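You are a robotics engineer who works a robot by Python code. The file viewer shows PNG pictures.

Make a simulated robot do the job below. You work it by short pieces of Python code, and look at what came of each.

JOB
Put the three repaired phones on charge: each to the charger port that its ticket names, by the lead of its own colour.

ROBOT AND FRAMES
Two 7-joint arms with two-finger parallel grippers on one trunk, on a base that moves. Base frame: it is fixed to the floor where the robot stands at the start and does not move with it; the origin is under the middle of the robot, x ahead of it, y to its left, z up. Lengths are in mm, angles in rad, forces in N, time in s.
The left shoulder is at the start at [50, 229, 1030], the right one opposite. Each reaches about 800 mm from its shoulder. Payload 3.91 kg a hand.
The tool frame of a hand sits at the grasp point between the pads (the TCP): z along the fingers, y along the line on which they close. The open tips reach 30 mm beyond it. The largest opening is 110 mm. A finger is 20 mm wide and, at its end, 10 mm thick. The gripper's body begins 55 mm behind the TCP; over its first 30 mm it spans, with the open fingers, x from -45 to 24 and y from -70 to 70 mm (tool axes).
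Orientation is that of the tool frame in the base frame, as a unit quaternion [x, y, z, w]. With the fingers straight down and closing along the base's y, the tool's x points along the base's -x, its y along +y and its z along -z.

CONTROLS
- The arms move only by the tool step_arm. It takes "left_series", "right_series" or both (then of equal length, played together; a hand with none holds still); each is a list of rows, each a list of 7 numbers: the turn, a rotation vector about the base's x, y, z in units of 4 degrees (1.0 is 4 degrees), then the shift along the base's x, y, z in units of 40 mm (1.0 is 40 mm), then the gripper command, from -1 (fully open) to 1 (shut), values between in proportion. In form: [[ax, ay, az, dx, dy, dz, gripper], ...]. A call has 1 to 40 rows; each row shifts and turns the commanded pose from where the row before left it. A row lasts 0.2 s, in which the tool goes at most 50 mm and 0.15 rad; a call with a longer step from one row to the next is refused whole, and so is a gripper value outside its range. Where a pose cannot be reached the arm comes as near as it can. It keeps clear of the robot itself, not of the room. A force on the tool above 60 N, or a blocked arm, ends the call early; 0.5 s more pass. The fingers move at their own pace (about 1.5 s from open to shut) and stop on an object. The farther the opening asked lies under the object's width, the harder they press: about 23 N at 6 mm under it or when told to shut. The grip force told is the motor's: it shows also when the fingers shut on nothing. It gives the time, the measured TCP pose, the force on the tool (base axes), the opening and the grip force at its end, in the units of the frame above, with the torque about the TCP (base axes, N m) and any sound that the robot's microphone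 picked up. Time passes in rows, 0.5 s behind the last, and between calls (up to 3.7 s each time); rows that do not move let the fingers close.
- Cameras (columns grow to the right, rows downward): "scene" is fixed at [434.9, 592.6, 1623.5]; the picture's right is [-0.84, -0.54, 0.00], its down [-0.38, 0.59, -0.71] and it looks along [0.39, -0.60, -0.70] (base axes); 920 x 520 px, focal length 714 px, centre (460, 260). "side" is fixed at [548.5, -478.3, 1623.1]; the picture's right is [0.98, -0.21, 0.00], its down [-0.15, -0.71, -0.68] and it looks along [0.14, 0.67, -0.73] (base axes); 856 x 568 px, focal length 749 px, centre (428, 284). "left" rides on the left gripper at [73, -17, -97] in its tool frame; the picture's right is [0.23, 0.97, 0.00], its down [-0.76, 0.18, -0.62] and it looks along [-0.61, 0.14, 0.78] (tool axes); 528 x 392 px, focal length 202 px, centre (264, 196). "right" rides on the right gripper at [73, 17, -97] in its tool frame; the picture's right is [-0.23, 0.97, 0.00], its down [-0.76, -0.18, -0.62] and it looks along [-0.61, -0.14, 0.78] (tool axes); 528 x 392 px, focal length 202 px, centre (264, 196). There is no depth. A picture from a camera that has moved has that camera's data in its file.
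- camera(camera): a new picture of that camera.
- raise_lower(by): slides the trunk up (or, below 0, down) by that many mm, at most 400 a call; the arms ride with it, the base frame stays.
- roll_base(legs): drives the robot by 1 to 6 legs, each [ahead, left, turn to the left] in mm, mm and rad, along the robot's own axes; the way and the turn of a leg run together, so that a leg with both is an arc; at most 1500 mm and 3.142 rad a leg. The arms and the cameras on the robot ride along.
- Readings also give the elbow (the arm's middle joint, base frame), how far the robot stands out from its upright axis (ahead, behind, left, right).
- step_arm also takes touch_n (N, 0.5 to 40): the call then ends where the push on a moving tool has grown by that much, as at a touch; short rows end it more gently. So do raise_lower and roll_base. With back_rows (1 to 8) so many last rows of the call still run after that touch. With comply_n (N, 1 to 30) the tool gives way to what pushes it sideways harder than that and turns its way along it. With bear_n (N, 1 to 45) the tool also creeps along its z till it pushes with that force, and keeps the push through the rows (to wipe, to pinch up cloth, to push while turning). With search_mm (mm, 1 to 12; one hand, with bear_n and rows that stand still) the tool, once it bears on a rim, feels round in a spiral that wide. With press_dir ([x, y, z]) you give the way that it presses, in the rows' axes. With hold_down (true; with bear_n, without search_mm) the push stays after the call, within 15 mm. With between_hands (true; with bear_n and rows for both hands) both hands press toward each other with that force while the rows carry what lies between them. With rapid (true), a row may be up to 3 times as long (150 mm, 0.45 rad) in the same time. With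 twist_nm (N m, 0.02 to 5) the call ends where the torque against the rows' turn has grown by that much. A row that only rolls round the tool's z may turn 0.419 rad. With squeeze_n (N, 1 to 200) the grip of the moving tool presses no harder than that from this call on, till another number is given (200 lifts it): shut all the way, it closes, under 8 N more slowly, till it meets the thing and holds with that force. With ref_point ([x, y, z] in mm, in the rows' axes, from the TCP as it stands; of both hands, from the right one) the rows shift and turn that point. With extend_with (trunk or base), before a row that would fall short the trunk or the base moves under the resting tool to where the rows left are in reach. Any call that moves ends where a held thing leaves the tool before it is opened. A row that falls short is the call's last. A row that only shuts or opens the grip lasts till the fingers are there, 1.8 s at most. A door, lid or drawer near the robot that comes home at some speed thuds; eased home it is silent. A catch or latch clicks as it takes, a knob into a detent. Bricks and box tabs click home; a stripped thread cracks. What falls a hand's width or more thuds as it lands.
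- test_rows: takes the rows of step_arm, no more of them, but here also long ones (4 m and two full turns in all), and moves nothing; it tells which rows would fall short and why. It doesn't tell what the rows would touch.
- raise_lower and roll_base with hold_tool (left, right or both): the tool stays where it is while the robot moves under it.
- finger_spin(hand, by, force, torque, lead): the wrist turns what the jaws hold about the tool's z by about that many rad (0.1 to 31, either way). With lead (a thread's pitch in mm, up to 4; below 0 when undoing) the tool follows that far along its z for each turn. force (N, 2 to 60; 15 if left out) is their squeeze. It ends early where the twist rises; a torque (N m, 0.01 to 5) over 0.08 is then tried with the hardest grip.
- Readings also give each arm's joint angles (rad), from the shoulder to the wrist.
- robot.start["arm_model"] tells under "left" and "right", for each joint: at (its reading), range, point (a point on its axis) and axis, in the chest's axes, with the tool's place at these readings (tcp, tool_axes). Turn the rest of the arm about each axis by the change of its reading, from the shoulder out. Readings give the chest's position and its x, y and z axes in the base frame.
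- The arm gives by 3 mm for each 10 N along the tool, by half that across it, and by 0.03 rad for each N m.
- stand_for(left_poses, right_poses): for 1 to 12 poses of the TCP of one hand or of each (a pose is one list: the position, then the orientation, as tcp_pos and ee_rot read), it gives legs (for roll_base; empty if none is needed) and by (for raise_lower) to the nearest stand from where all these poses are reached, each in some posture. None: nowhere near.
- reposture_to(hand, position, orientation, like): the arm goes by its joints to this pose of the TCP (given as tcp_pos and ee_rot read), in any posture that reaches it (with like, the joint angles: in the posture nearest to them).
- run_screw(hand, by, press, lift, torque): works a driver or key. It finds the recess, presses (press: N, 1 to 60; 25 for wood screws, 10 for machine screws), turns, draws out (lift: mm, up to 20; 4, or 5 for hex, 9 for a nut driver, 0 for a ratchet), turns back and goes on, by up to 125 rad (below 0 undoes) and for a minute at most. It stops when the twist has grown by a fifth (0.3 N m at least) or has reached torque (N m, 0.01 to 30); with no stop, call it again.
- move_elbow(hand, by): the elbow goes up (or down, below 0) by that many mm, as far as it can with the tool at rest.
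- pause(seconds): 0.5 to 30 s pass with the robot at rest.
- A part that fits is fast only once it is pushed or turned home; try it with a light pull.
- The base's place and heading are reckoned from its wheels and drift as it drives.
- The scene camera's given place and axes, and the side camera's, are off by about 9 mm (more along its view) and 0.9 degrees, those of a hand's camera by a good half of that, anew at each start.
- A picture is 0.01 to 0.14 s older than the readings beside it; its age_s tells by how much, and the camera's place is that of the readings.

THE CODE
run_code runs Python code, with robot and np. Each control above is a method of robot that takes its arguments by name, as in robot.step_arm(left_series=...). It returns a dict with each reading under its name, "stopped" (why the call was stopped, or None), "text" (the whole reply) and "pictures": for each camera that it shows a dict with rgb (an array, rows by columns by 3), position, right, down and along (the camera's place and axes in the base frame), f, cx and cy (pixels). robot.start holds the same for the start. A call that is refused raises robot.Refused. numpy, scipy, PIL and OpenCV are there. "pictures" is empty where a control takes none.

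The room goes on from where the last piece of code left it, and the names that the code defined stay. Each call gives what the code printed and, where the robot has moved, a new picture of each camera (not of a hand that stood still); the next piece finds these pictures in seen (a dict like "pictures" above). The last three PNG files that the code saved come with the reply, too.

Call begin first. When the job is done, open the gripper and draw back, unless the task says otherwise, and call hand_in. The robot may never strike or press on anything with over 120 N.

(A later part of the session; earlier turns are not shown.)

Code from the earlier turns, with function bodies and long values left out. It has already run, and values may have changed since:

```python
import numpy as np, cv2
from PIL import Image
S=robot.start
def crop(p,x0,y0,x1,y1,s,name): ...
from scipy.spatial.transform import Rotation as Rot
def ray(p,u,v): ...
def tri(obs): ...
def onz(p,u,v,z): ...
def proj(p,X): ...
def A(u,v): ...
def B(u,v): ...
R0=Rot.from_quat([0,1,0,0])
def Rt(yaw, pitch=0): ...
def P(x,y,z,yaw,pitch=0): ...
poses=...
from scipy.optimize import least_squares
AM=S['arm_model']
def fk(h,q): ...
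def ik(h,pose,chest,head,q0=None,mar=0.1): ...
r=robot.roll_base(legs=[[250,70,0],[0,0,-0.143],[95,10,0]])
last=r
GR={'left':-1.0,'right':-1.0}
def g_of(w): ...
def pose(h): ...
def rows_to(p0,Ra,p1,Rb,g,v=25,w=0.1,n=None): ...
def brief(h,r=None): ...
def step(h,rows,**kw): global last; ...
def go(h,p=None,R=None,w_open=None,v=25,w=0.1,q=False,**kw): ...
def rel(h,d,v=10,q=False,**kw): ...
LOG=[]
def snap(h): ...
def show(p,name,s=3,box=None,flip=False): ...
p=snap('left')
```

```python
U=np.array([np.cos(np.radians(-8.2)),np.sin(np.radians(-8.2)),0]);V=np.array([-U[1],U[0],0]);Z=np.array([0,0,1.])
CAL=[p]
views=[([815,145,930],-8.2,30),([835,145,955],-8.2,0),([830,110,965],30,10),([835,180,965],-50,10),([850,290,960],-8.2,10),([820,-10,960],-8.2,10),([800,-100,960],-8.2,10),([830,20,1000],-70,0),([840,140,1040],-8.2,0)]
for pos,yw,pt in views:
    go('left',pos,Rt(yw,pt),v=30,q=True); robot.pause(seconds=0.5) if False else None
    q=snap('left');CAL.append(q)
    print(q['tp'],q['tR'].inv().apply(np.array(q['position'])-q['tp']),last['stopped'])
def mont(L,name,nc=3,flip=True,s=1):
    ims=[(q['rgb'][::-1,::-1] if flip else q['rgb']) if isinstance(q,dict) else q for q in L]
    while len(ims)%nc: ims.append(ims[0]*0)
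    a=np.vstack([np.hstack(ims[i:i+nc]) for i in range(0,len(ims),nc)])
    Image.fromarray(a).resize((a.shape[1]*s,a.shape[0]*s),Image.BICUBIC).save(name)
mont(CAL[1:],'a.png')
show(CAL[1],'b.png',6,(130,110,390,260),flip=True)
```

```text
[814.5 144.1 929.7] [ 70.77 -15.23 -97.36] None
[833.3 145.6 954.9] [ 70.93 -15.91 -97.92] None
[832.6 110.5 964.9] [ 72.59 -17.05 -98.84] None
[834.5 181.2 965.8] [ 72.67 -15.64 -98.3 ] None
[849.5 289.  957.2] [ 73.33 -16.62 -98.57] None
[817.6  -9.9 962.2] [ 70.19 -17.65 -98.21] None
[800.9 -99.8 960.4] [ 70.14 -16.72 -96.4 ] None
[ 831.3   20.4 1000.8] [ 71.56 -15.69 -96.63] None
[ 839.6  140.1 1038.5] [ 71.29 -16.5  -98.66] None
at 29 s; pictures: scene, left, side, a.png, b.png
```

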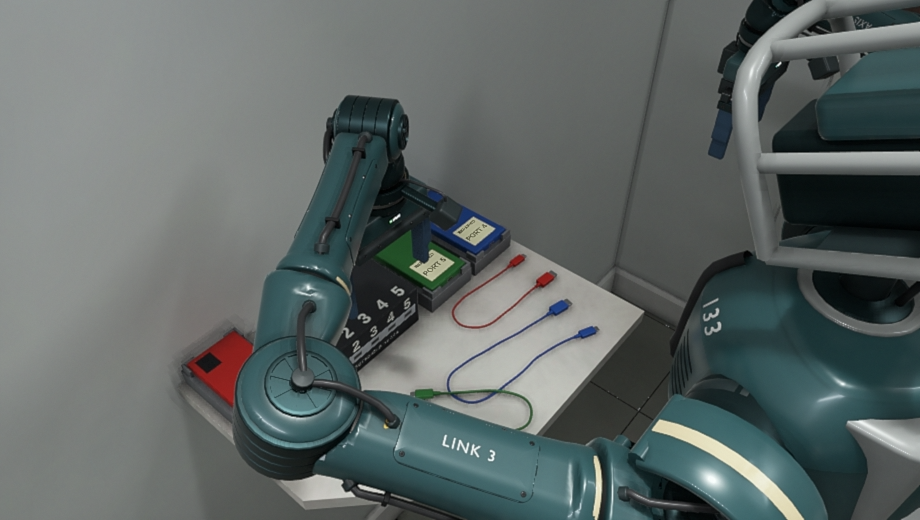

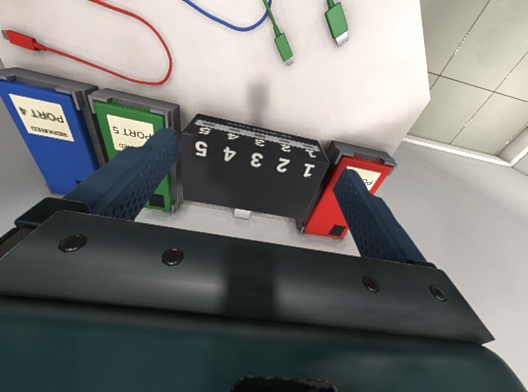

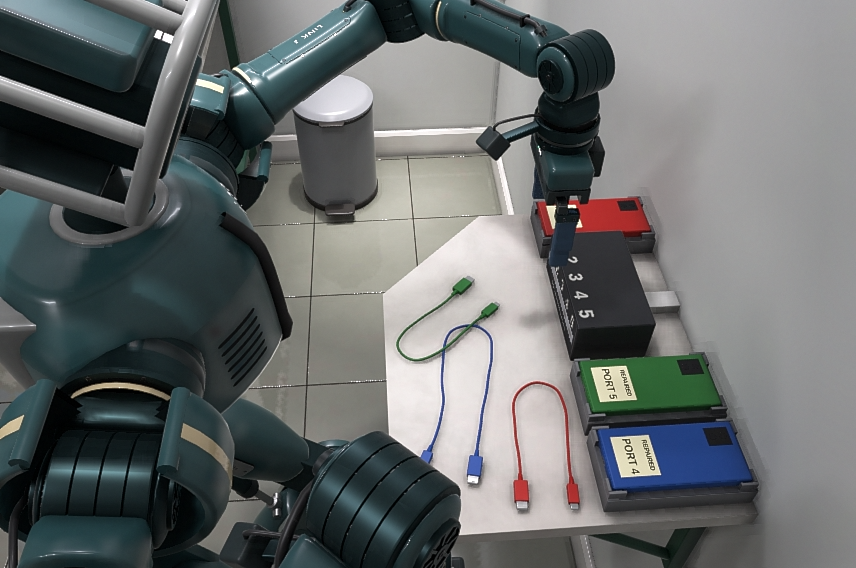

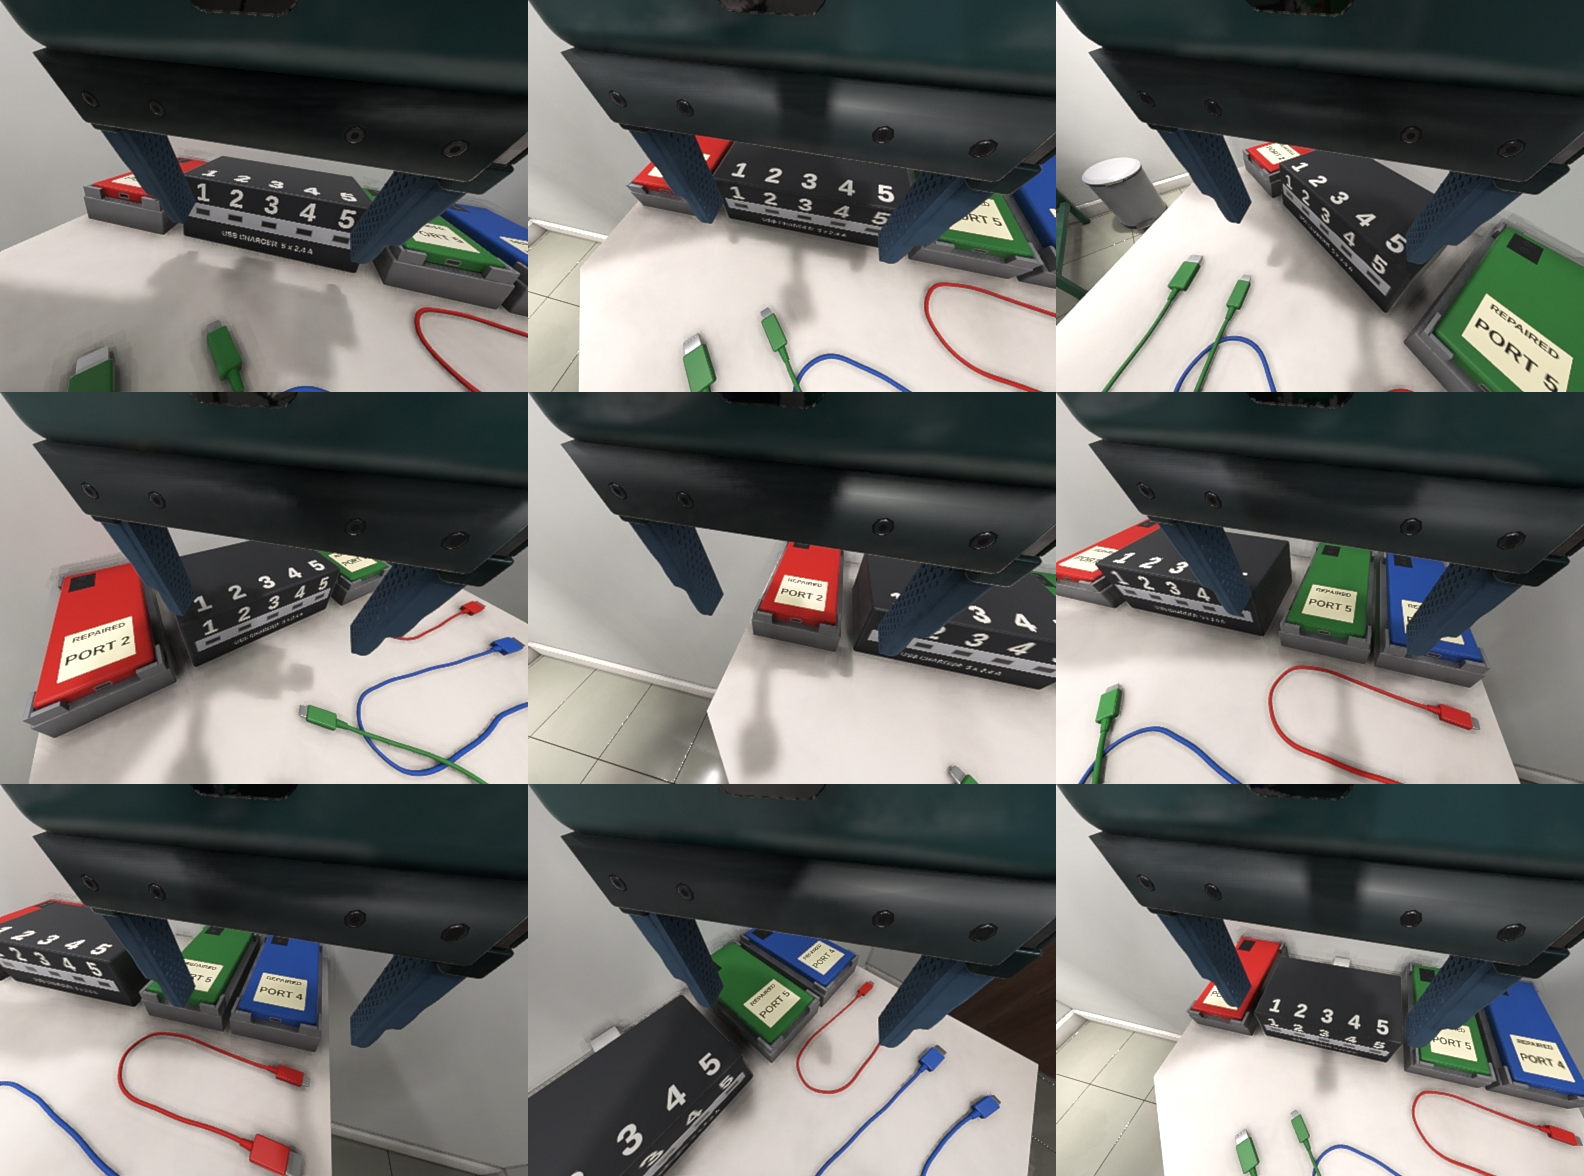

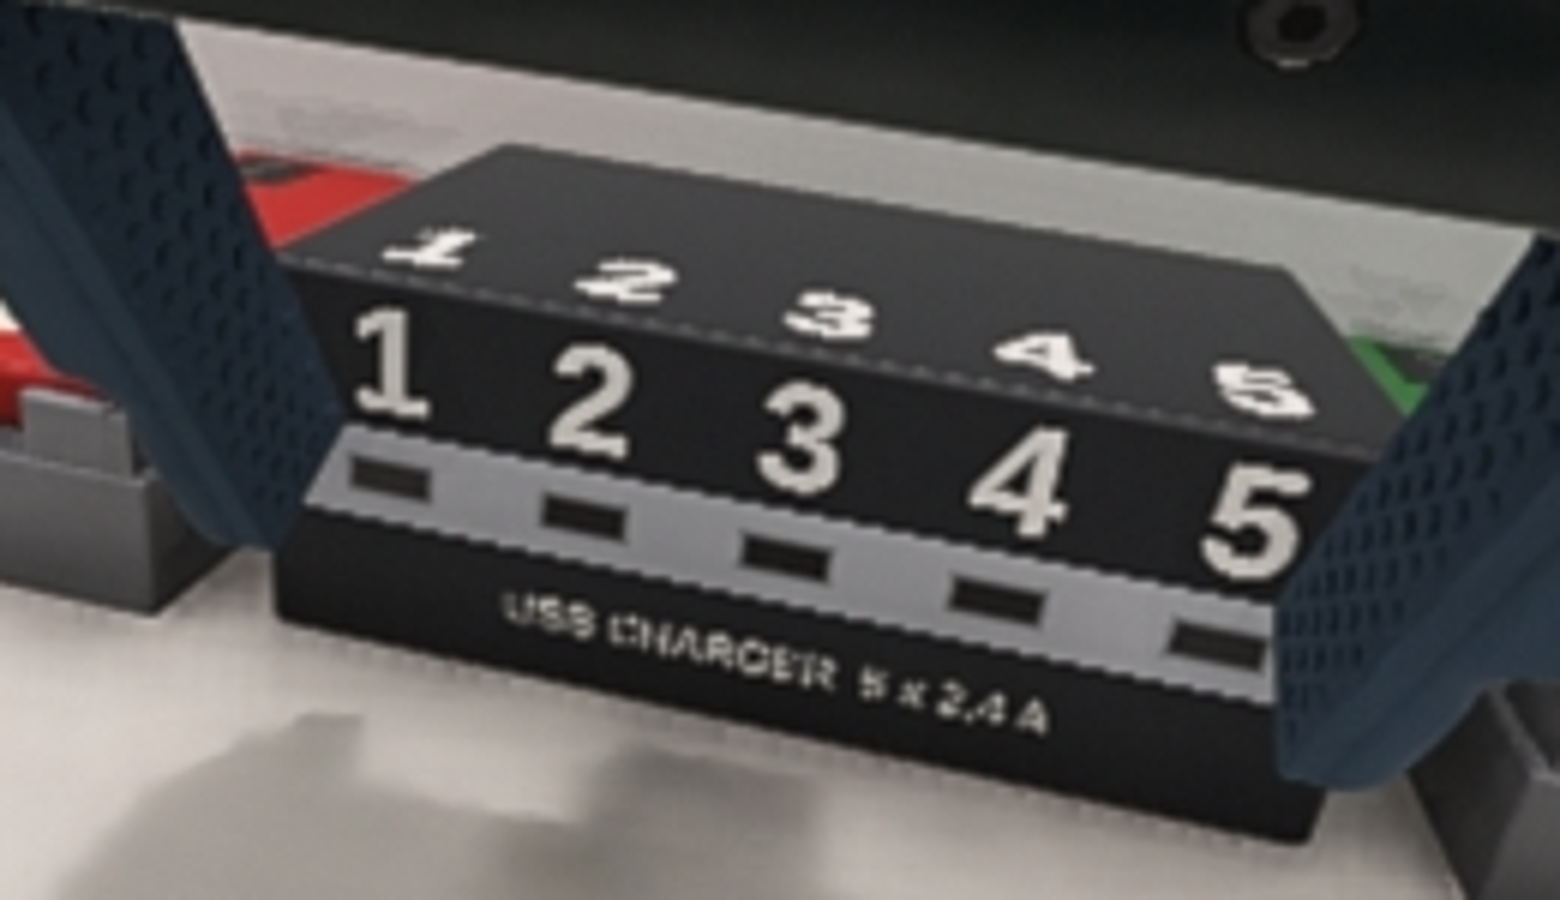

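```python
def camR(p): return np.array([p['right'],p['down'],p['along']],float).T
Ms=[q['tR'].inv()*Rot.from_matrix(camR(q)) for q in CAL]
Mc=Rot.concatenate(Ms).mean();print(Mc.as_matrix().T.round(4).tolist())
print([np.degrees((m*Mc.inv()).as_rotvec()).round(2) for m in Ms])
tc=np.mean([q['tR'].inv().apply(np.array(q['position'])-q['tp']) for q in CAL],0);print(tc)
def tcp_cam(q):
    Rr=Rot.from_matrix(camR(q))*Mc.inv();return np.array(q['position'])-Rr.apply(tc),Rr
for i,(pos,yw,pt) in enumerate(views):
    a=tcp_cam(CAL[i])[0];b,Rb=tcp_cam(CAL[i+1]);d=np.array(pos)-CAL[i]['tp']
    print(pos,'cam',b,'read',CAL[i+1]['tp'],'cam step err',b-a-d,'read step err',CAL[i+1]['tp']-CAL[i]['tp']-d,(Rb*R0.inv()).as_euler('ZYX',degrees=True))
r=robot.camera(camera='left');print(r['text']);print(r['pictures']['left']['position'],CAL[-1]['position'],seen['left']['position'])
```

```text
[[0.2268, 0.9739, 0.0001], [-0.7617, 0.1774, -0.6232], [-0.6069, 0.1412, 0.7821]]
[array([ 0.07, -0.1 , -0.11]), array([ 0.09, -0.02, -0.08]), array([-0.1 , -0.03,  0.01]), array([ 0.01, -0.03, -0.04]), array([0.15, 0.16, 0.03]), array([-0.02,  0.07,  0.03]), array([ 0.  ,  0.02, -0.06]), array([-0.08, -0.02,  0.05]), array([-0.  ,  0.08,  0.07]), array([-0.12, -0.13,  0.1 ])]
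[ 71.55 -16.45 -97.95]
[815, 145, 930] cam [815.63 145.12 929.57] read [814.5 144.1 929.7] cam step err [ 1.32  1.07 -1.12] read step err [-0.5 -0.9 -0.3] [ -8.23 -29.87  -0.06]
[835, 145, 955] cam [834.07 146.19 954.93] read [833.3 145.6 954.9] cam step err [-2.07  0.18  0.06] read step err [-1.7  0.6 -0.1] [-8.39 -0.02  0.21]
[830, 110, 965] cam [831.9  109.44 965.64] read [832.6 110.5 964.9] cam step err [ 1.13 -1.16  0.61] read step err [ 2.6  0.5 -0.1] [ 30.55 -10.22  -0.18]
[835, 180, 965] cam [834.01 182.6  965.65] read [834.5 181.2 965.8] cam step err [-0.29  3.66 -0.09] read step err [-0.5  1.2  0.8] [-50.18 -10.21  -0.11]
[850, 290, 960] cam [847.54 289.13 957.41] read [849.5 289.  957.2] cam step err [-1.98 -2.27 -2.44] read step err [-0.5 -1.  -2.8] [-8.64 -9.6  -0.16]
[820, -10, 960] cam [818.68 -11.2  962.65] read [817.6  -9.9 962.2] cam step err [ 0.64 -1.33  2.44] read step err [-2.4  0.1  2.2] [-8.16 -9.84  0.47]
[800, -100, 960] cam [ 802.55 -100.23  959.17] read [800.9 -99.8 960.4] cam step err [ 1.47  1.07 -1.28] read step err [0.9 0.2 0.4] [-7.95 -9.94 -0.38]
[830, 20, 1000] cam [831.9   20.74 999.38] read [ 831.3   20.4 1000.8] cam step err [0.25 1.16 0.61] read step err [1.3 0.4 0.8] [-70.28  -0.18   0.04]
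[840, 140, 1040] cam [ 840.11  140.05 1039.39] read [ 839.6  140.1 1038.5] cam step err [-0.49 -0.29  0.81] read step err [-0.4  0.1 -1.5] [-8.13 -0.01  0.11]
taken
[ 766.9  133.7 1137.3] [ 766.9  133.7 1137.3] [ 766.9  133.7 1137.3]
at 29 s; pictures: none, as the robot has not moved
```

```python
def F(i,u,v): return (CAL[i],527-u,391-v)
top3,e=tri([F(1,276,185),F(2,281,181),F(3,285,196),F(4,268,189),F(5,451,222),F(8,101,354),F(9,271,232)]);print(top3,e)
p3,e=tri([F(1,269,225),F(2,277,215),F(4,272,226),F(5,448,271)]);print(p3,e)
tr,e=tri([F(4,99,259),F(5,274,200)]);print(tr,e)
tg,e=tri([F(6,275,211),F(8,243,217)]);print(tg,e)
tb,e=tri([F(7,281,205),F(8,296,173)]);print(tb,e)
def projN(p,X):
    d=X-np.array(p['position']);c=d@camR(p)
    return np.stack([p['cx']+p['f']*c[...,0]/c[...,2],p['cy']+p['f']*c[...,1]/c[...,2]],-1)
def rect(p,c,e1,e2,h1,h2,res=0.25,img=None,interp=cv2.INTER_CUBIC):
    a=np.arange(-round(h1/res),round(h1/res)+1)*res;b=np.arange(-round(h2/res),round(h2/res)+1)*res
    X=np.array(c)+a[None,:,None]*e1+b[:,None,None]*e2
    uv=projN(p,X).astype(np.float32)
    return cv2.remap(p['rgb'] if img is None else img,uv[...,0],uv[...,1],interp)
mont([rect(q,p3,-V,-Z,95,38) for q in CAL[:8]],'a.png',2)
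mont([rect(q,top3,-V,-U,95,25) for q in CAL],'b.png',2)
mont([rect(q,t,-V,-U,45,45,0.5) for t in (tr,tg,tb) for q in CAL],'c.png',10)
```

```text
[884.52 135.07 919.36] [2.05, 0.6, 5.53, 1.24, 4.2, 6.64, 0.5]
[860.18 137.92 889.38] [1.57, 6.4, 7.76, 8.68]
[894.38 280.98 914.95] [0.07, 0.07]
[888.89 -20.45 880.85] [1.12, 1.12]
[ 864.81 -115.35  893.87] [2.31, 2.31]
at 29 s; pictures: a.png, b.png, c.png
```

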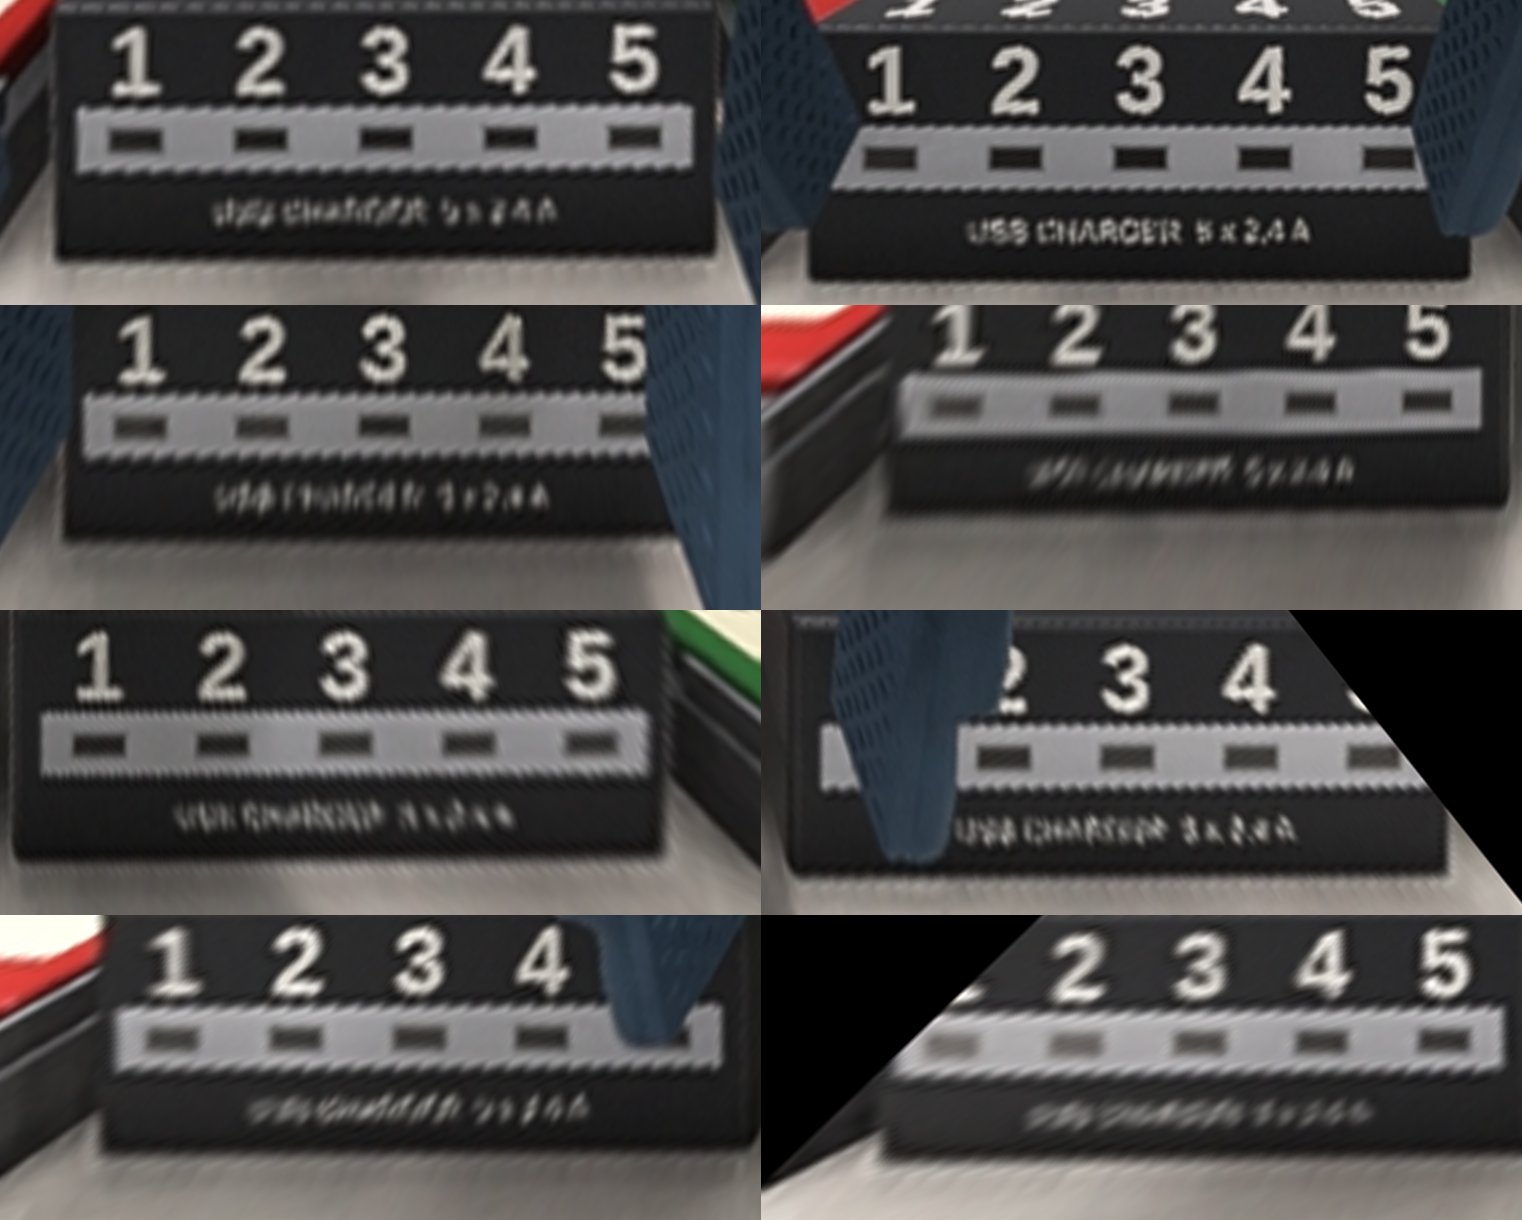

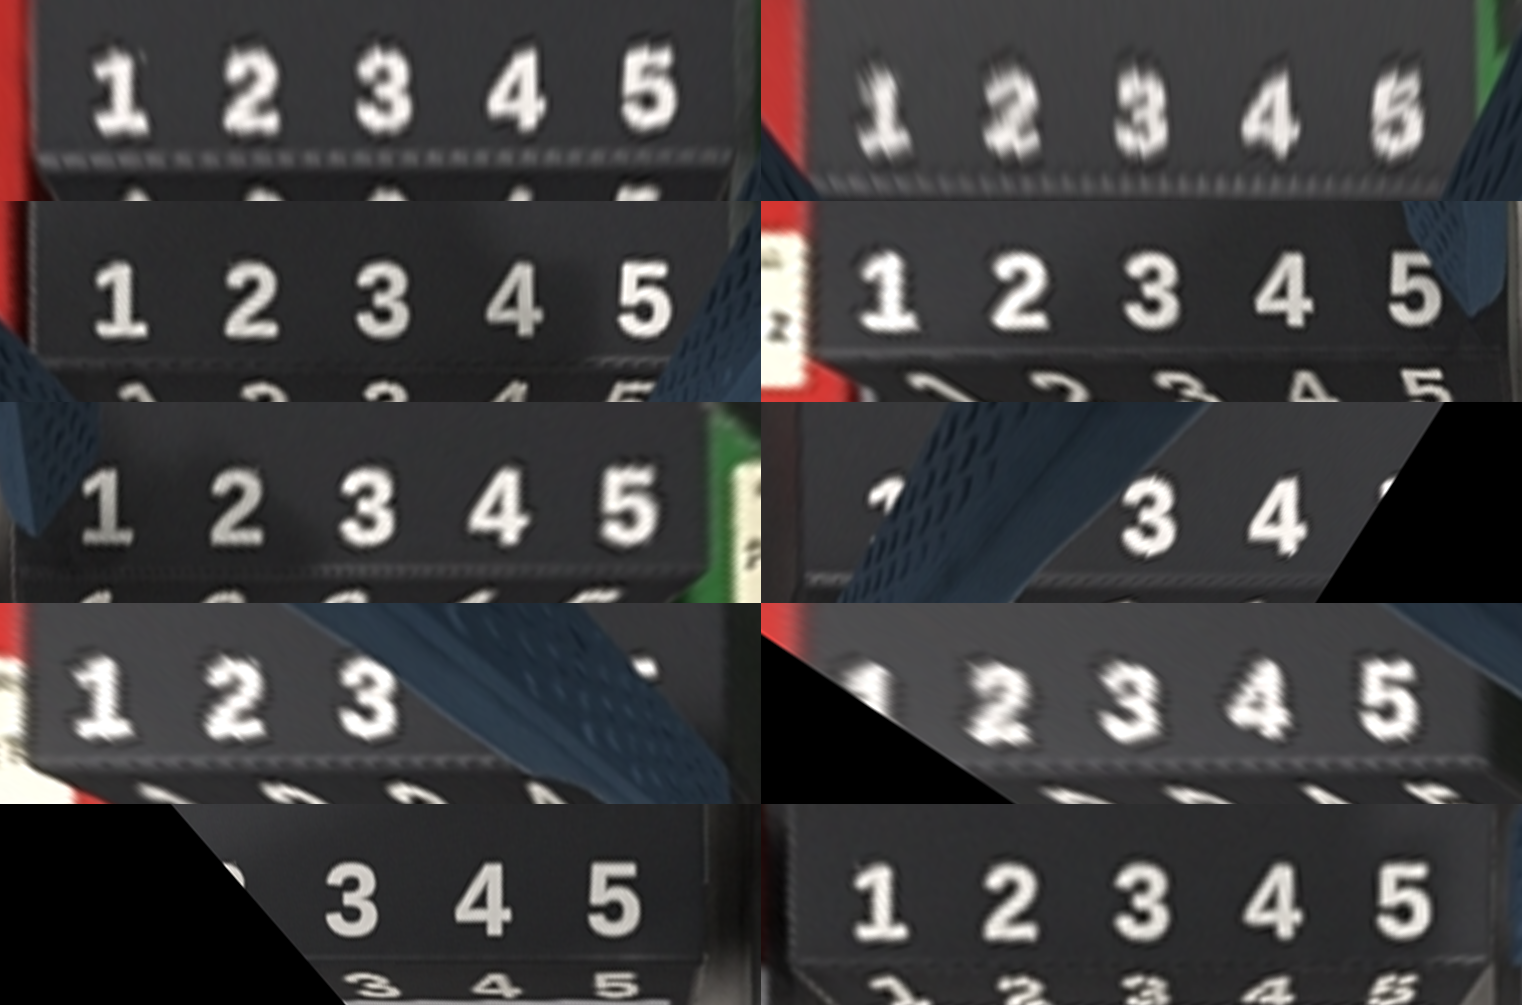

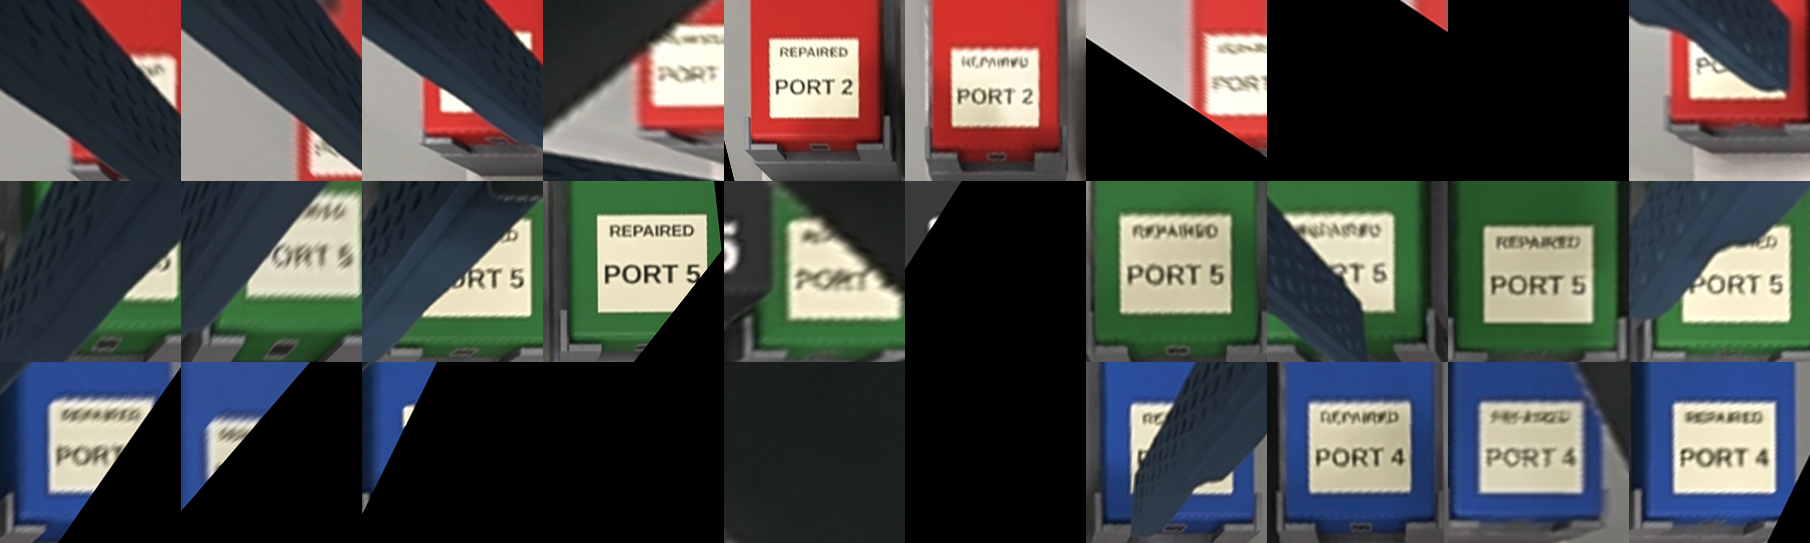

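```python
def gray(p):
    if 'g' not in p: p['g']=p['rgb'].astype(np.float32)@np.array([.33,.45,.22],np.float32)
    return p['g']
FE={}
def addf(name,p,c,e1,e2,h1,h2,T=None):
    FE[name]=dict(X=np.array(c,float),e1=e1,e2=e2,h1=h1,h2=h2,T=rect(p,c,e1,e2,h1,h2,img=gray(p)) if T is None else T)
a=np.arange(-44,45)*.25;b=np.arange(-44,45)*.25
Tp=np.where(np.abs(b)[:,None]<=8,150.,30.)+0*a[None,:];Tp[(np.abs(b)[:,None]<=2.8)&(np.abs(a)[None,:]<=6.6)]=40
Tp=cv2.GaussianBlur(Tp.astype(np.float32),(0,0),2)
for i,x in enumerate([99,222,346,469,592]):
    addf('p%d'%(i+1),None,p3-V*(x-380)*.25-Z*(134-152)*.25,-V,-Z,11,11,Tp)
    addf('f%d'%(i+1),CAL[4],p3-V*(x-380)*.25-Z*(55-152)*.25,-V,-Z,10,10)
for i,x in enumerate([120,251,383,514,645]):
    addf('t%d'%(i+1),CAL[2],top3-V*(x-380)*.25-U*(99-100)*.25,-V,-U,10,12)
def corners(nm,p,t,box):
    for j,(x,y) in enumerate([(box[0],box[1]),(box[2],box[1]),(box[2],box[3]),(box[0],box[3])]):
        addf(nm+str(j),p,t-V*(x-90)*.5-U*(y-90)*.5,-V,-U,4.5,4.5)
    addf(nm+'m',p,t-V*((box[0]+box[2])/2-90)*.5-U*((box[1]+box[3])/2+3-90)*.5,-V,-U,26,24)
# put tickets on plane z=890 along ref rays
def reproj(p,t,x,y,z):
    uv=projN(p,t-V*(x-90)*.5-U*(y-90)*.5);return onz(p,uv[0],uv[1],z)
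def tick(nm,p,t,box,z=891):
    cs=[reproj(p,t,x,y,z) for x,y in [(box[0],box[1]),(box[2],box[1]),(box[2],box[3]),(box[0],box[3])]]
    for j,c in enumerate(cs): addf(nm+str(j),p,c,-V,-U,5,5)
    addf(nm+'m',p,np.mean(cs,0),-V,-U,29,27)
tick('R',CAL[4],tr,(770-724,39,859-724,118))
tick('G',CAL[8],tg,(1484-1448,226-181,1593-1448,323-181))
tick('B',CAL[7],tb,(1309-1267,402-362,1410-1267,493-362))
MASK=np.zeros((392,528),np.uint8)
cv2.fillPoly(MASK,[np.array([(0,215),(60,198),(126,146),(168,124),(180,130),(180,165),(136,220),(362,248),(330,195),(340,166),(356,166),(445,255),(528,330),(528,392),(0,392)])],1)
def match(p,f,m=10,mask=MASK):
    n=np.cross(f['e1'],f['e2']);d=f['X']-np.array(p['position'])
    if d@np.array(p['along'])<30 or abs(n@d)/np.linalg.norm(d)<0.3: return None
    cs=np.array([f['X']+s*f['h1']*f['e1']+t*f['h2']*f['e2'] for s in(-1,0,1) for t in(-1,0,1)]);uv=projN(p,cs)
    H,W=p['rgb'].shape[:2]
    if (uv<1).any() or (uv[:,0]>W-2).any() or (uv[:,1]>H-2).any(): return None
    im=rect(p,f['X'],f['e1'],f['e2'],f['h1']+m,f['h2']+m,img=gray(p))
    c=cv2.matchTemplate(im,f['T'],cv2.TM_CCOEFF_NORMED);j,i=np.unravel_index(c.argmax(),c.shape);k=(c.shape[0]-1)//2
    if i in(0,c.shape[1]-1) or j in(0,c.shape[0]-1): return None
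    di=.5*(c[j,i-1]-c[j,i+1])/(c[j,i-1]-2*c[j,i]+c[j,i+1]);dj=.5*(c[j-1,i]-c[j+1,i])/(c[j-1,i]-2*c[j,i]+c[j+1,i])
    off=(i+di-k)*.25*f['e1']+(j+dj-k)*.25*f['e2']
    uv=projN(p,cs+off)
    if (uv<1).any() or (uv[:,0]>W-2).any() or (uv[:,1]>H-2).any(): return None
    if mask is not None and mask[uv[:,1].astype(int),uv[:,0].astype(int)].any(): return None
    return projN(p,f['X']+off),float(c[j,i])
def corr(p,he,dv=np.zeros(6)):
    Rr=Rot.from_matrix(camR(p));pos=np.array(p['position'])+Rr.apply(he[:3])+dv[:3]
    M=(Rot.from_rotvec(dv[3:6])*Rr*Rot.from_rotvec(he[3:6])).as_matrix()
    gray(p)
    return {**p,'position':pos,'right':M[:,0],'down':M[:,1],'along':M[:,2],'cx':p['cx']-.5,'cy':p['cy']-.5}
def observe(views,m,thr=.85):
    O=[]
    for i,q in enumerate(views):
        for k,f in FE.items():
            o=match(q,f,m)
            if o and o[1]>thr: O.append((i,k,o[0]))
    return O
def BA(raw,O,he0):
    names=sorted({k for _,k,_ in O});ix={k:i for i,k in enumerate(names)};X0=np.array([FE[k]['X'] for k in names]);n=len(raw)
    vi=np.array([o[0] for o in O]);fi=np.array([ix[o[1]] for o in O]);uv=np.array([o[2] for o in O])
    R_=Rot.from_matrix(np.array([camR(q) for q in raw]));P_=np.array([q['position'] for q in raw],float)
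    sc_=np.array([1,1,1,.002,.002,.002])
    def f(x):
        he=x[:6]*sc_;dv=x[6:6+6*n].reshape(n,6)*sc_;X=X0+x[6+6*n:].reshape(-1,3)
        pos=P_+R_.apply(he[:3])+dv[:,:3];M=(Rot.from_rotvec(dv[:,3:])*R_*Rot.from_rotvec(he[3:])).as_matrix()
        c=np.einsum('ni,nij->nj',X[fi]-pos[vi],M[vi]);e=(np.array([263.5,195.5])+raw[0]['f']*c[:,:2]/c[:,2:]-uv)/.25
        e=e/(1+(e**2).sum(1,keepdims=True)/4)**.25
        return np.r_[e.ravel(),x[6:6+6*n],x[:6]/6,x[6+6*n:]/30]
    s=least_squares(f,np.r_[he0/sc_,np.zeros(6*n+3*len(names))]);x=s.x
    cov=np.linalg.inv(s.jac.T@s.jac)
    for k in names: FE[k]['X']=X0[ix[k]]+x[6+6*n:].reshape(-1,3)[ix[k]]
    e=s.fun[:2*len(O)].reshape(-1,2)*.25
    print('n',len(O),'rms px',np.sqrt((e**2).mean()).round(3),'he',x[:3],np.degrees(x[3:6]*.002),'sd',np.sqrt(np.diag(cov))[:6])
    return x[:6]*sc_,x[6:6+6*n].reshape(n,6)*sc_,e
HE=np.zeros(6);DV=np.zeros((len(CAL),6))
for m in (12,6,3):
    O=observe([corr(q,HE,d) for q,d in zip(CAL,DV)],m)
    if m==12: O=[o for o in O if o[1][0] in 'pft' or o[1][1]=='m']
    HE,DV,e=BA(CAL,O,HE)
    if m==12:
        pass
print(DV*np.array([1,1,1,57.3,57.3,57.3]))
for k,f in FE.items(): print(k,f['X'],round(f['X']@U,2),round(f['X']@V,2),sum(o[1]==k for o in O))
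```

```text
n 83 rms px 0.607 he [2.52 1.52 6.32] [ 0.06 -0.1  -0.45] sd [1.08 1.91 1.81 1.87 1.76 1.6 ]
n 151 rms px 0.116 he [1.09 1.47 7.38] [-0.05 -0.01 -0.26] sd [0.87 1.6  1.64 1.08 1.28 1.25]
n 151 rms px 0.091 he [1.05 1.49 7.45] [-0.04 -0.01 -0.25] sd [0.87 1.6  1.64 1.08 1.28 1.25]
[[-0.06 -0.23 -1.34  0.2   0.03  0.05]
 [-0.22 -0.79 -0.08 -0.04  0.   -0.05]
 [-0.31 -0.04  1.13 -0.06 -0.02  0.03]
 [ 0.35  0.57 -0.79  0.01 -0.01 -0.07]
 [ 0.32 -0.38  0.   -0.03 -0.04 -0.01]
 [ 0.78  0.58  1.22 -0.08 -0.03  0.06]
 [ 0.23  0.53 -0.44 -0.05  0.01  0.04]
 [-0.59 -0.28  0.65  0.16  0.04 -0.1 ]
 [ 0.02 -0.02  0.19 -0.02 -0.    0.07]
 [-0.51  0.06 -0.54 -0.11  0.04  0.01]]
p1 [881.05 202.48 884.09] 843.17 326.07 5
f1 [881.32 202.43 904.14] 843.43 326.07 6
p2 [876.84 170.56 883.98] 843.55 293.88 7
f2 [877.   170.54 904.14] 843.71 293.88 8
p3 [872.51 138.57 884.08] 843.82 261.6 9
f3 [872.57 138.34 904.18] 843.92 261.38 9
p4 [860.67 120.17 895.66] 834.73 241.7 2
f4 [868.23 106.34 904.16] 844.18 229.09 9
p5 [855.48  88.83 897.82] 834.06 209.93 2
f5 [863.82  74.44 904.31] 844.37 196.89 6
t1 [897.42 200.21 918.12] 859.68 326.17 5
t2 [892.99 168.38 918.17] 859.85 294.02 7
t3 [888.59 136.27 918.13] 860.07 261.62 8
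t4 [884.15 104.45 918.2 ] 860.21 229.49 9
t5 [879.68  72.56 918.44] 860.34 197.28 4
R0 [952.06 304.23 891.4 ] 898.93 436.91 3
R1 [943.14 253.53 893.17] 897.33 385.46 5
R2 [900.65 260.07 890.56] 854.35 385.87 4
R3 [907.2  310.62 891.19] 853.62 436.83 4
Rm [925.5  281.91 891.95] 875.83 411.03 2
G0 [911.31   4.18 891.21] 901.39 134.12 3
G1 [904.42 -46.05 891.48] 901.75 83.41 4
G2 [859.62 -39.88 891.29] 856.52 83.13 7
G3 [866.55  10.23 891.17] 856.23 133.73 5
Gm [885.48 -18.01 891.35] 879.0 108.47 2
B0 [898.33 -93.33 891.66] 902.45 35.75 5
B1 [ 891.14 -143.09  891.84] 902.44 -14.52 2
B2 [ 846.08 -136.63  892.  ] 856.92 -14.55 3
B3 [853.47 -86.94 891.56] 857.14 35.67 4
Bm [ 872.33 -115.1   891.7 ] 879.83 10.5 2
at 29 s; pictures: none, as the robot has not moved
```

```python
for i in (4,5): FE['p%d'%i]['X']=FE['f%d'%i]['X']-20.1*Z-.2*U
YAW=-7.8
U=np.array([np.cos(np.radians(YAW)),np.sin(np.radians(YAW)),0]);V=np.array([-U[1],U[0],0])
def W(u,v,z): return u*U+v*V+z*Z
def uvz(X): return np.array([X@U,X@V,X[2]])
for k in FE:
    FE[k]['e1']=-V; FE[k]['e2']=-Z if k[0] in 'pf' else -U
print({k:uvz(FE[k]['X']) for k in('p1','p3','f5','Rm','Gm','Bm')})
n0=len(CAL)
views=[(W(810,405,935),YAW,30),(W(835,405,935),YAW,0),(W(800,330,960),35,15),(W(810,200,935),YAW,30),(W(810,102,935),YAW,30),(W(835,102,935),YAW,0),(W(810,5,935),YAW,25),(W(835,5,935),YAW,0),([745,-90,950],-98,0),([660,-40,950],-98,0),([790,80,990],-90,0),([760,195,950],45,0),([800,130,990],70,0)]
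for pos,yw,pt in views:
    go('left',pos,Rt(yw,pt),v=30,q=True)
    CAL.append(snap('left'))
mont(CAL[n0:n0+8],'a.png',3);mont(CAL[n0+8:],'b.png',3)
```

```text
{'p1': array([845.42, 320.18, 884.09]), 'p3': array([845.63, 255.7 , 884.08]), 'f5': array([845.73, 190.99, 904.31]), 'Rm': array([878.68, 404.91, 891.95]), 'Gm': array([879.74, 102.33, 891.35]), 'Bm': array([879.88,   4.35, 891.7 ])}
at 57 s; pictures: scene, left, side, a.png, b.png
```

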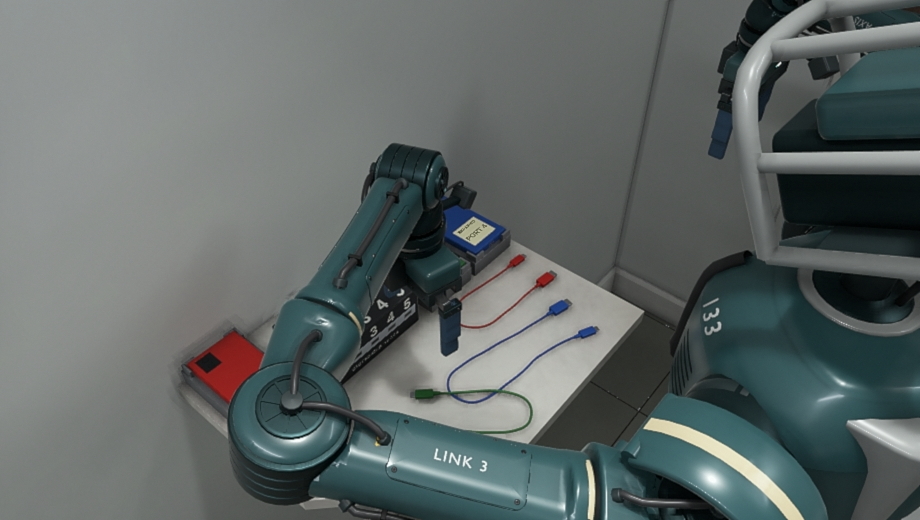

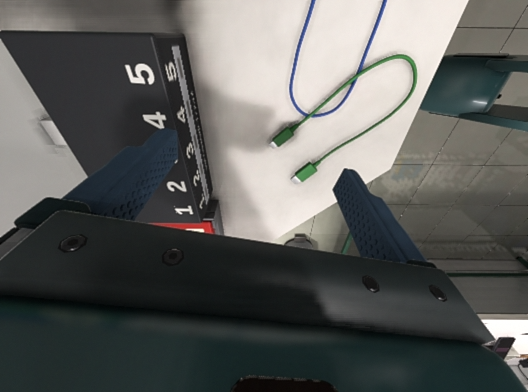

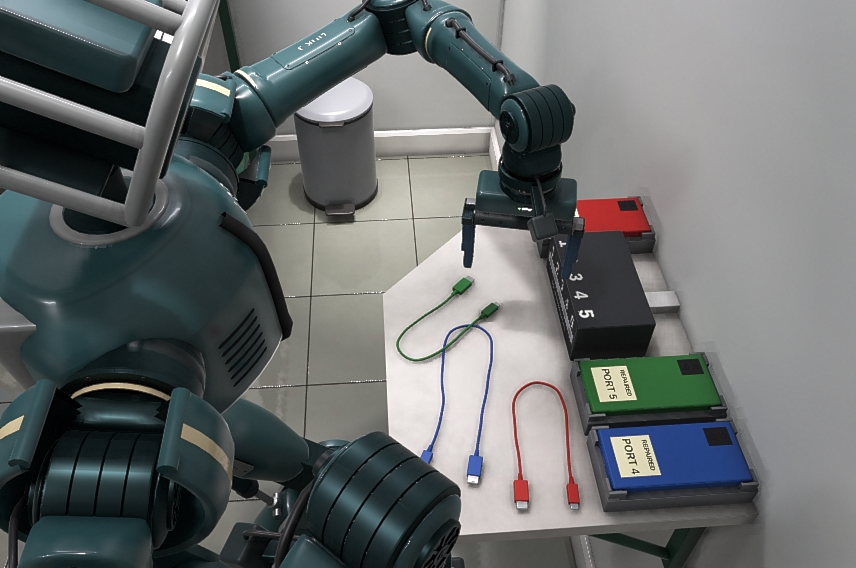

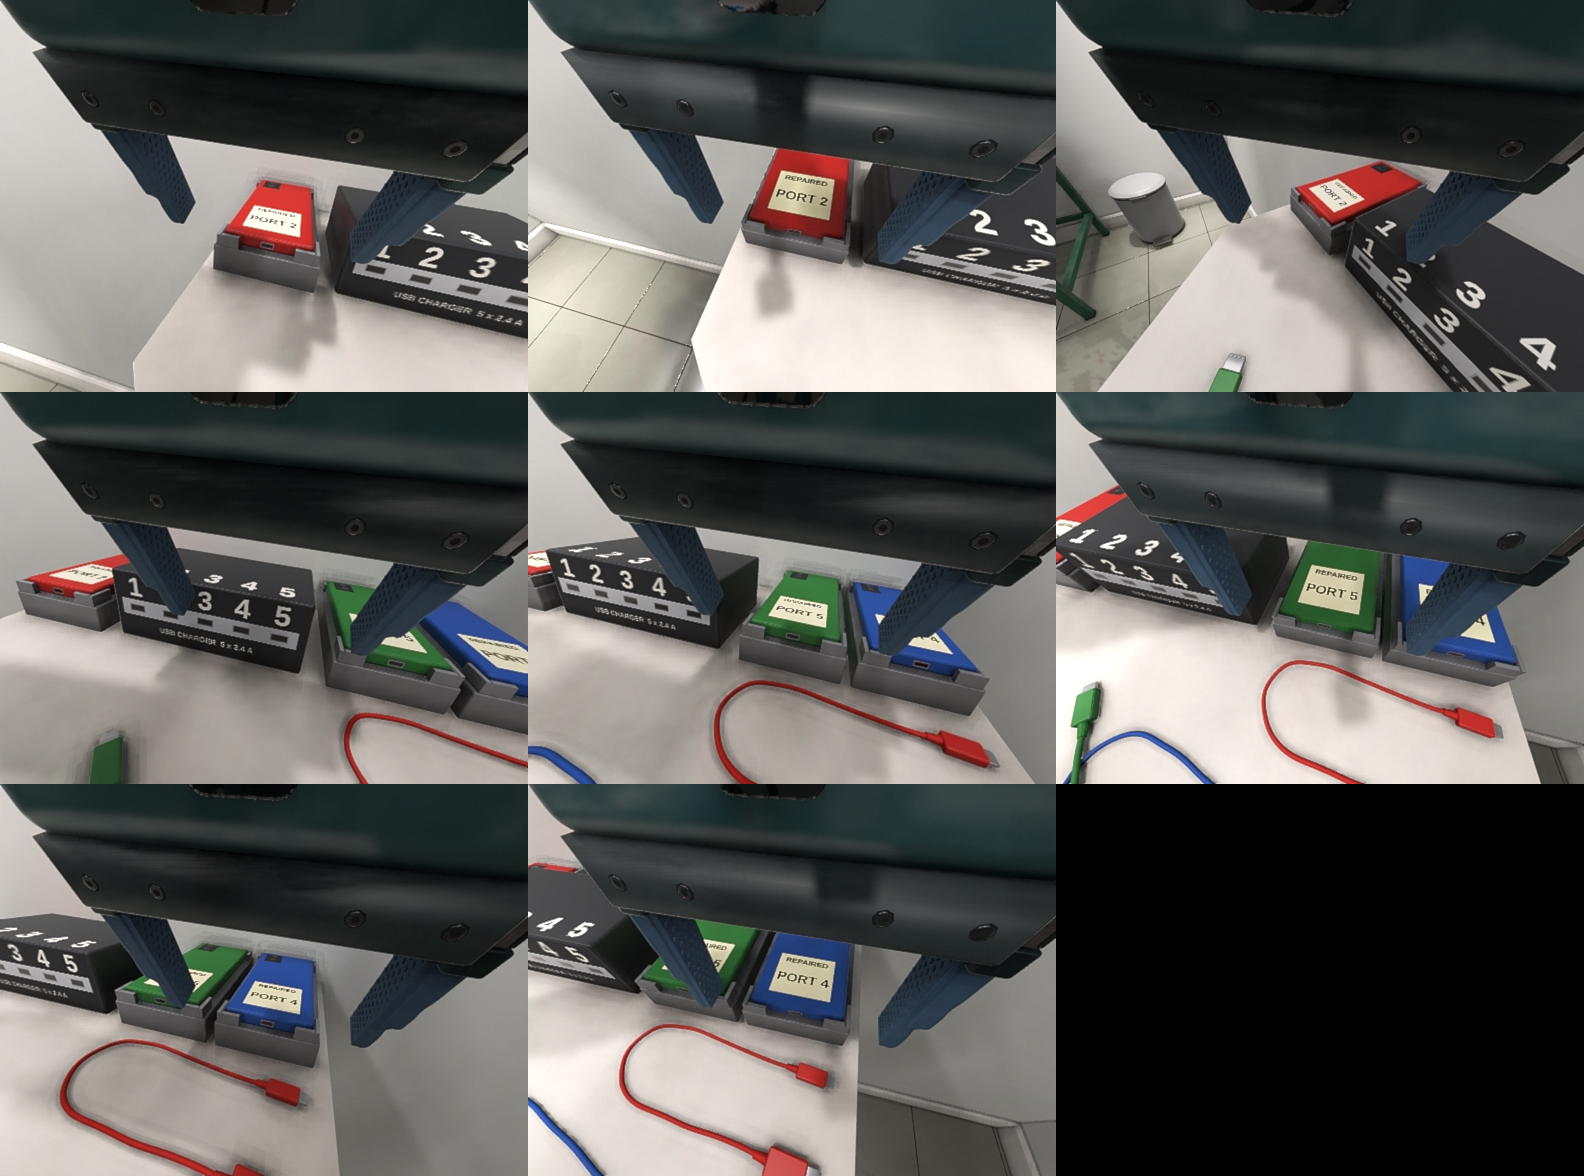

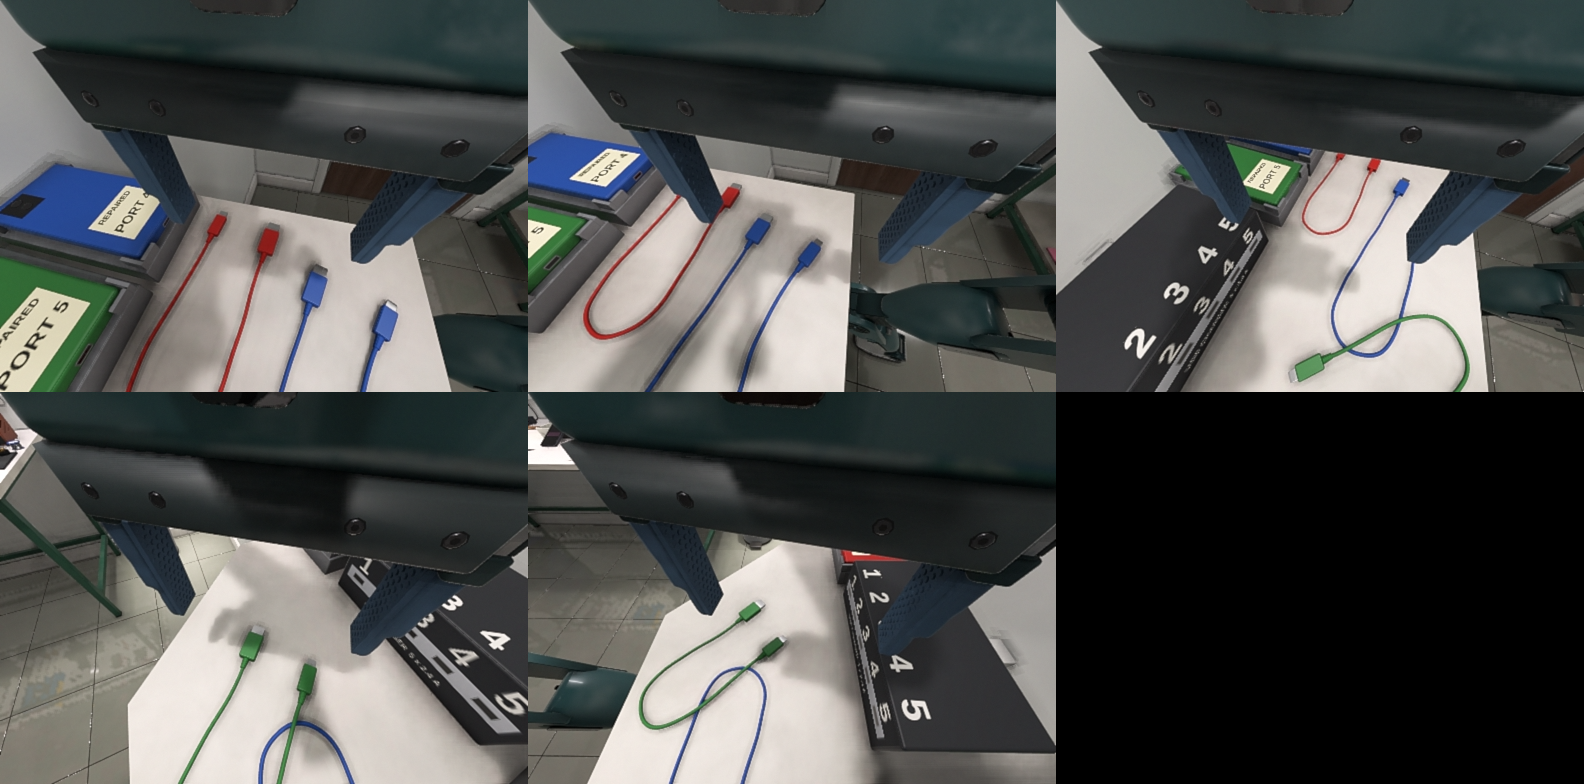

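```python
DV=np.vstack([DV,np.zeros((len(CAL)-len(DV),6))])
for m in (5,2.5):
    O=observe([corr(q,HE,d) for q,d in zip(CAL,DV)],m)
    HE,DV,e=BA(CAL,O,HE)
print(DV*np.array([1,1,1,57.3,57.3,57.3]))
for k,f in FE.items(): print(k,uvz(f['X']),sum(o[1]==k for o in O))
CC=[corr(q,HE,d) for q,d in zip(CAL,DV)]
L=[]
for t,ii in (('Rm',(10,11,4,1)),('Gm',(14,15,13,6)),('Bm',(16,17,14,7))):
    v=uvz(FE[t]['X'])[1]
    L+= [rect(CC[i],W(845.5,v,884),-V,-Z,22,14,0.125) for i in ii]
mont(L,'a.png',4)
```

```text
n 289 rms px 0.084 he [1.28 1.12 8.84] [ 0.04 -0.1  -0.26] sd [0.4  0.85 0.85 0.64 0.68 0.67]
n 287 rms px 0.063 he [1.3  1.12 8.88] [ 0.05 -0.1  -0.26] sd [0.4  0.85 0.85 0.64 0.68 0.67]
[[ 0.03 -0.16 -1.28  0.22  0.04 -0.  ]
 [-0.68 -0.83  0.1  -0.02  0.02 -0.05]
 [-0.22  0.04  1.08 -0.09 -0.01 -0.04]
 [-0.02  0.5  -0.64  0.04 -0.   -0.1 ]
 [ 0.13 -0.75  0.09 -0.   -0.05  0.04]
 [ 0.58  0.01  1.28 -0.07 -0.03  0.04]
 [-0.32  0.97 -0.12  0.01  0.01  0.03]
 [-1.37 -0.02  0.87  0.28 -0.   -0.07]
 [-0.2   0.39  0.43 -0.02  0.01  0.12]
 [-0.5   0.   -0.82 -0.08  0.05 -0.  ]
 [ 0.87  0.52 -0.6  -0.07  0.05  0.08]
 [-0.27  0.07 -0.25 -0.02 -0.    0.05]
 [-0.44  0.61 -0.08  0.06  0.01 -0.04]
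 [ 0.03  0.31  0.53 -0.06 -0.03  0.03]
 [-0.06  0.66 -0.4  -0.05  0.05  0.05]
 [-0.01 -1.36  0.25 -0.12 -0.02 -0.05]
 [ 0.63 -0.68 -0.52  0.    0.03  0.  ]
 [ 1.19  0.23  0.67 -0.04 -0.07 -0.01]
 [-0.12  0.03  0.03  0.   -0.03  0.01]
 [ 0.08  0.42 -0.51  0.02  0.03  0.02]
 [ 0.22 -0.79 -0.04  0.02  0.01 -0.01]
 [-0.01 -0.19 -0.2  -0.01  0.    0.01]
 [ 0.44  0.01  0.11  0.03 -0.02 -0.05]]
p1 [845.21 319.61 883.56] 9
f1 [845.44 319.59 903.56] 8
p2 [845.26 287.57 883.54] 12
f2 [845.44 287.64 903.58] 15
p3 [845.34 255.55 883.55] 18
f3 [845.47 255.36 903.55] 16
p4 [845.27 223.6  883.69] 16
f4 [845.47 223.21 903.55] 14
p5 [845.28 191.62 883.74] 11
f5 [845.43 191.15 903.63] 11
t1 [861.55 319.51 917.49] 7
t2 [861.5  287.66 917.52] 9
t3 [861.52 255.49 917.47] 12
t4 [861.43 223.5  917.5 ] 12
t5 [861.36 191.4  917.66] 7
R0 [901.66 429.67 890.64] 6
R1 [902.15 378.89 890.21] 7
R2 [856.87 379.02 889.98] 8
R3 [856.66 429.96 890.32] 8
Rm [879.24 404.27 890.45] 5
G0 [901.69 128.11 890.65] 5
G1 [901.75  77.59 890.75] 10
G2 [856.72  77.6  890.64] 13
G3 [856.8  128.06 890.43] 8
Gm [879.27 102.73 890.64] 4
B0 [902.15  29.99 890.77] 11
B1 [901.77 -20.29 890.89] 5
B2 [856.73 -20.19 890.72] 7
B3 [857.06  30.11 890.64] 9
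Bm [879.45   4.85 890.79] 4
at 57 s; pictures: a.png
```

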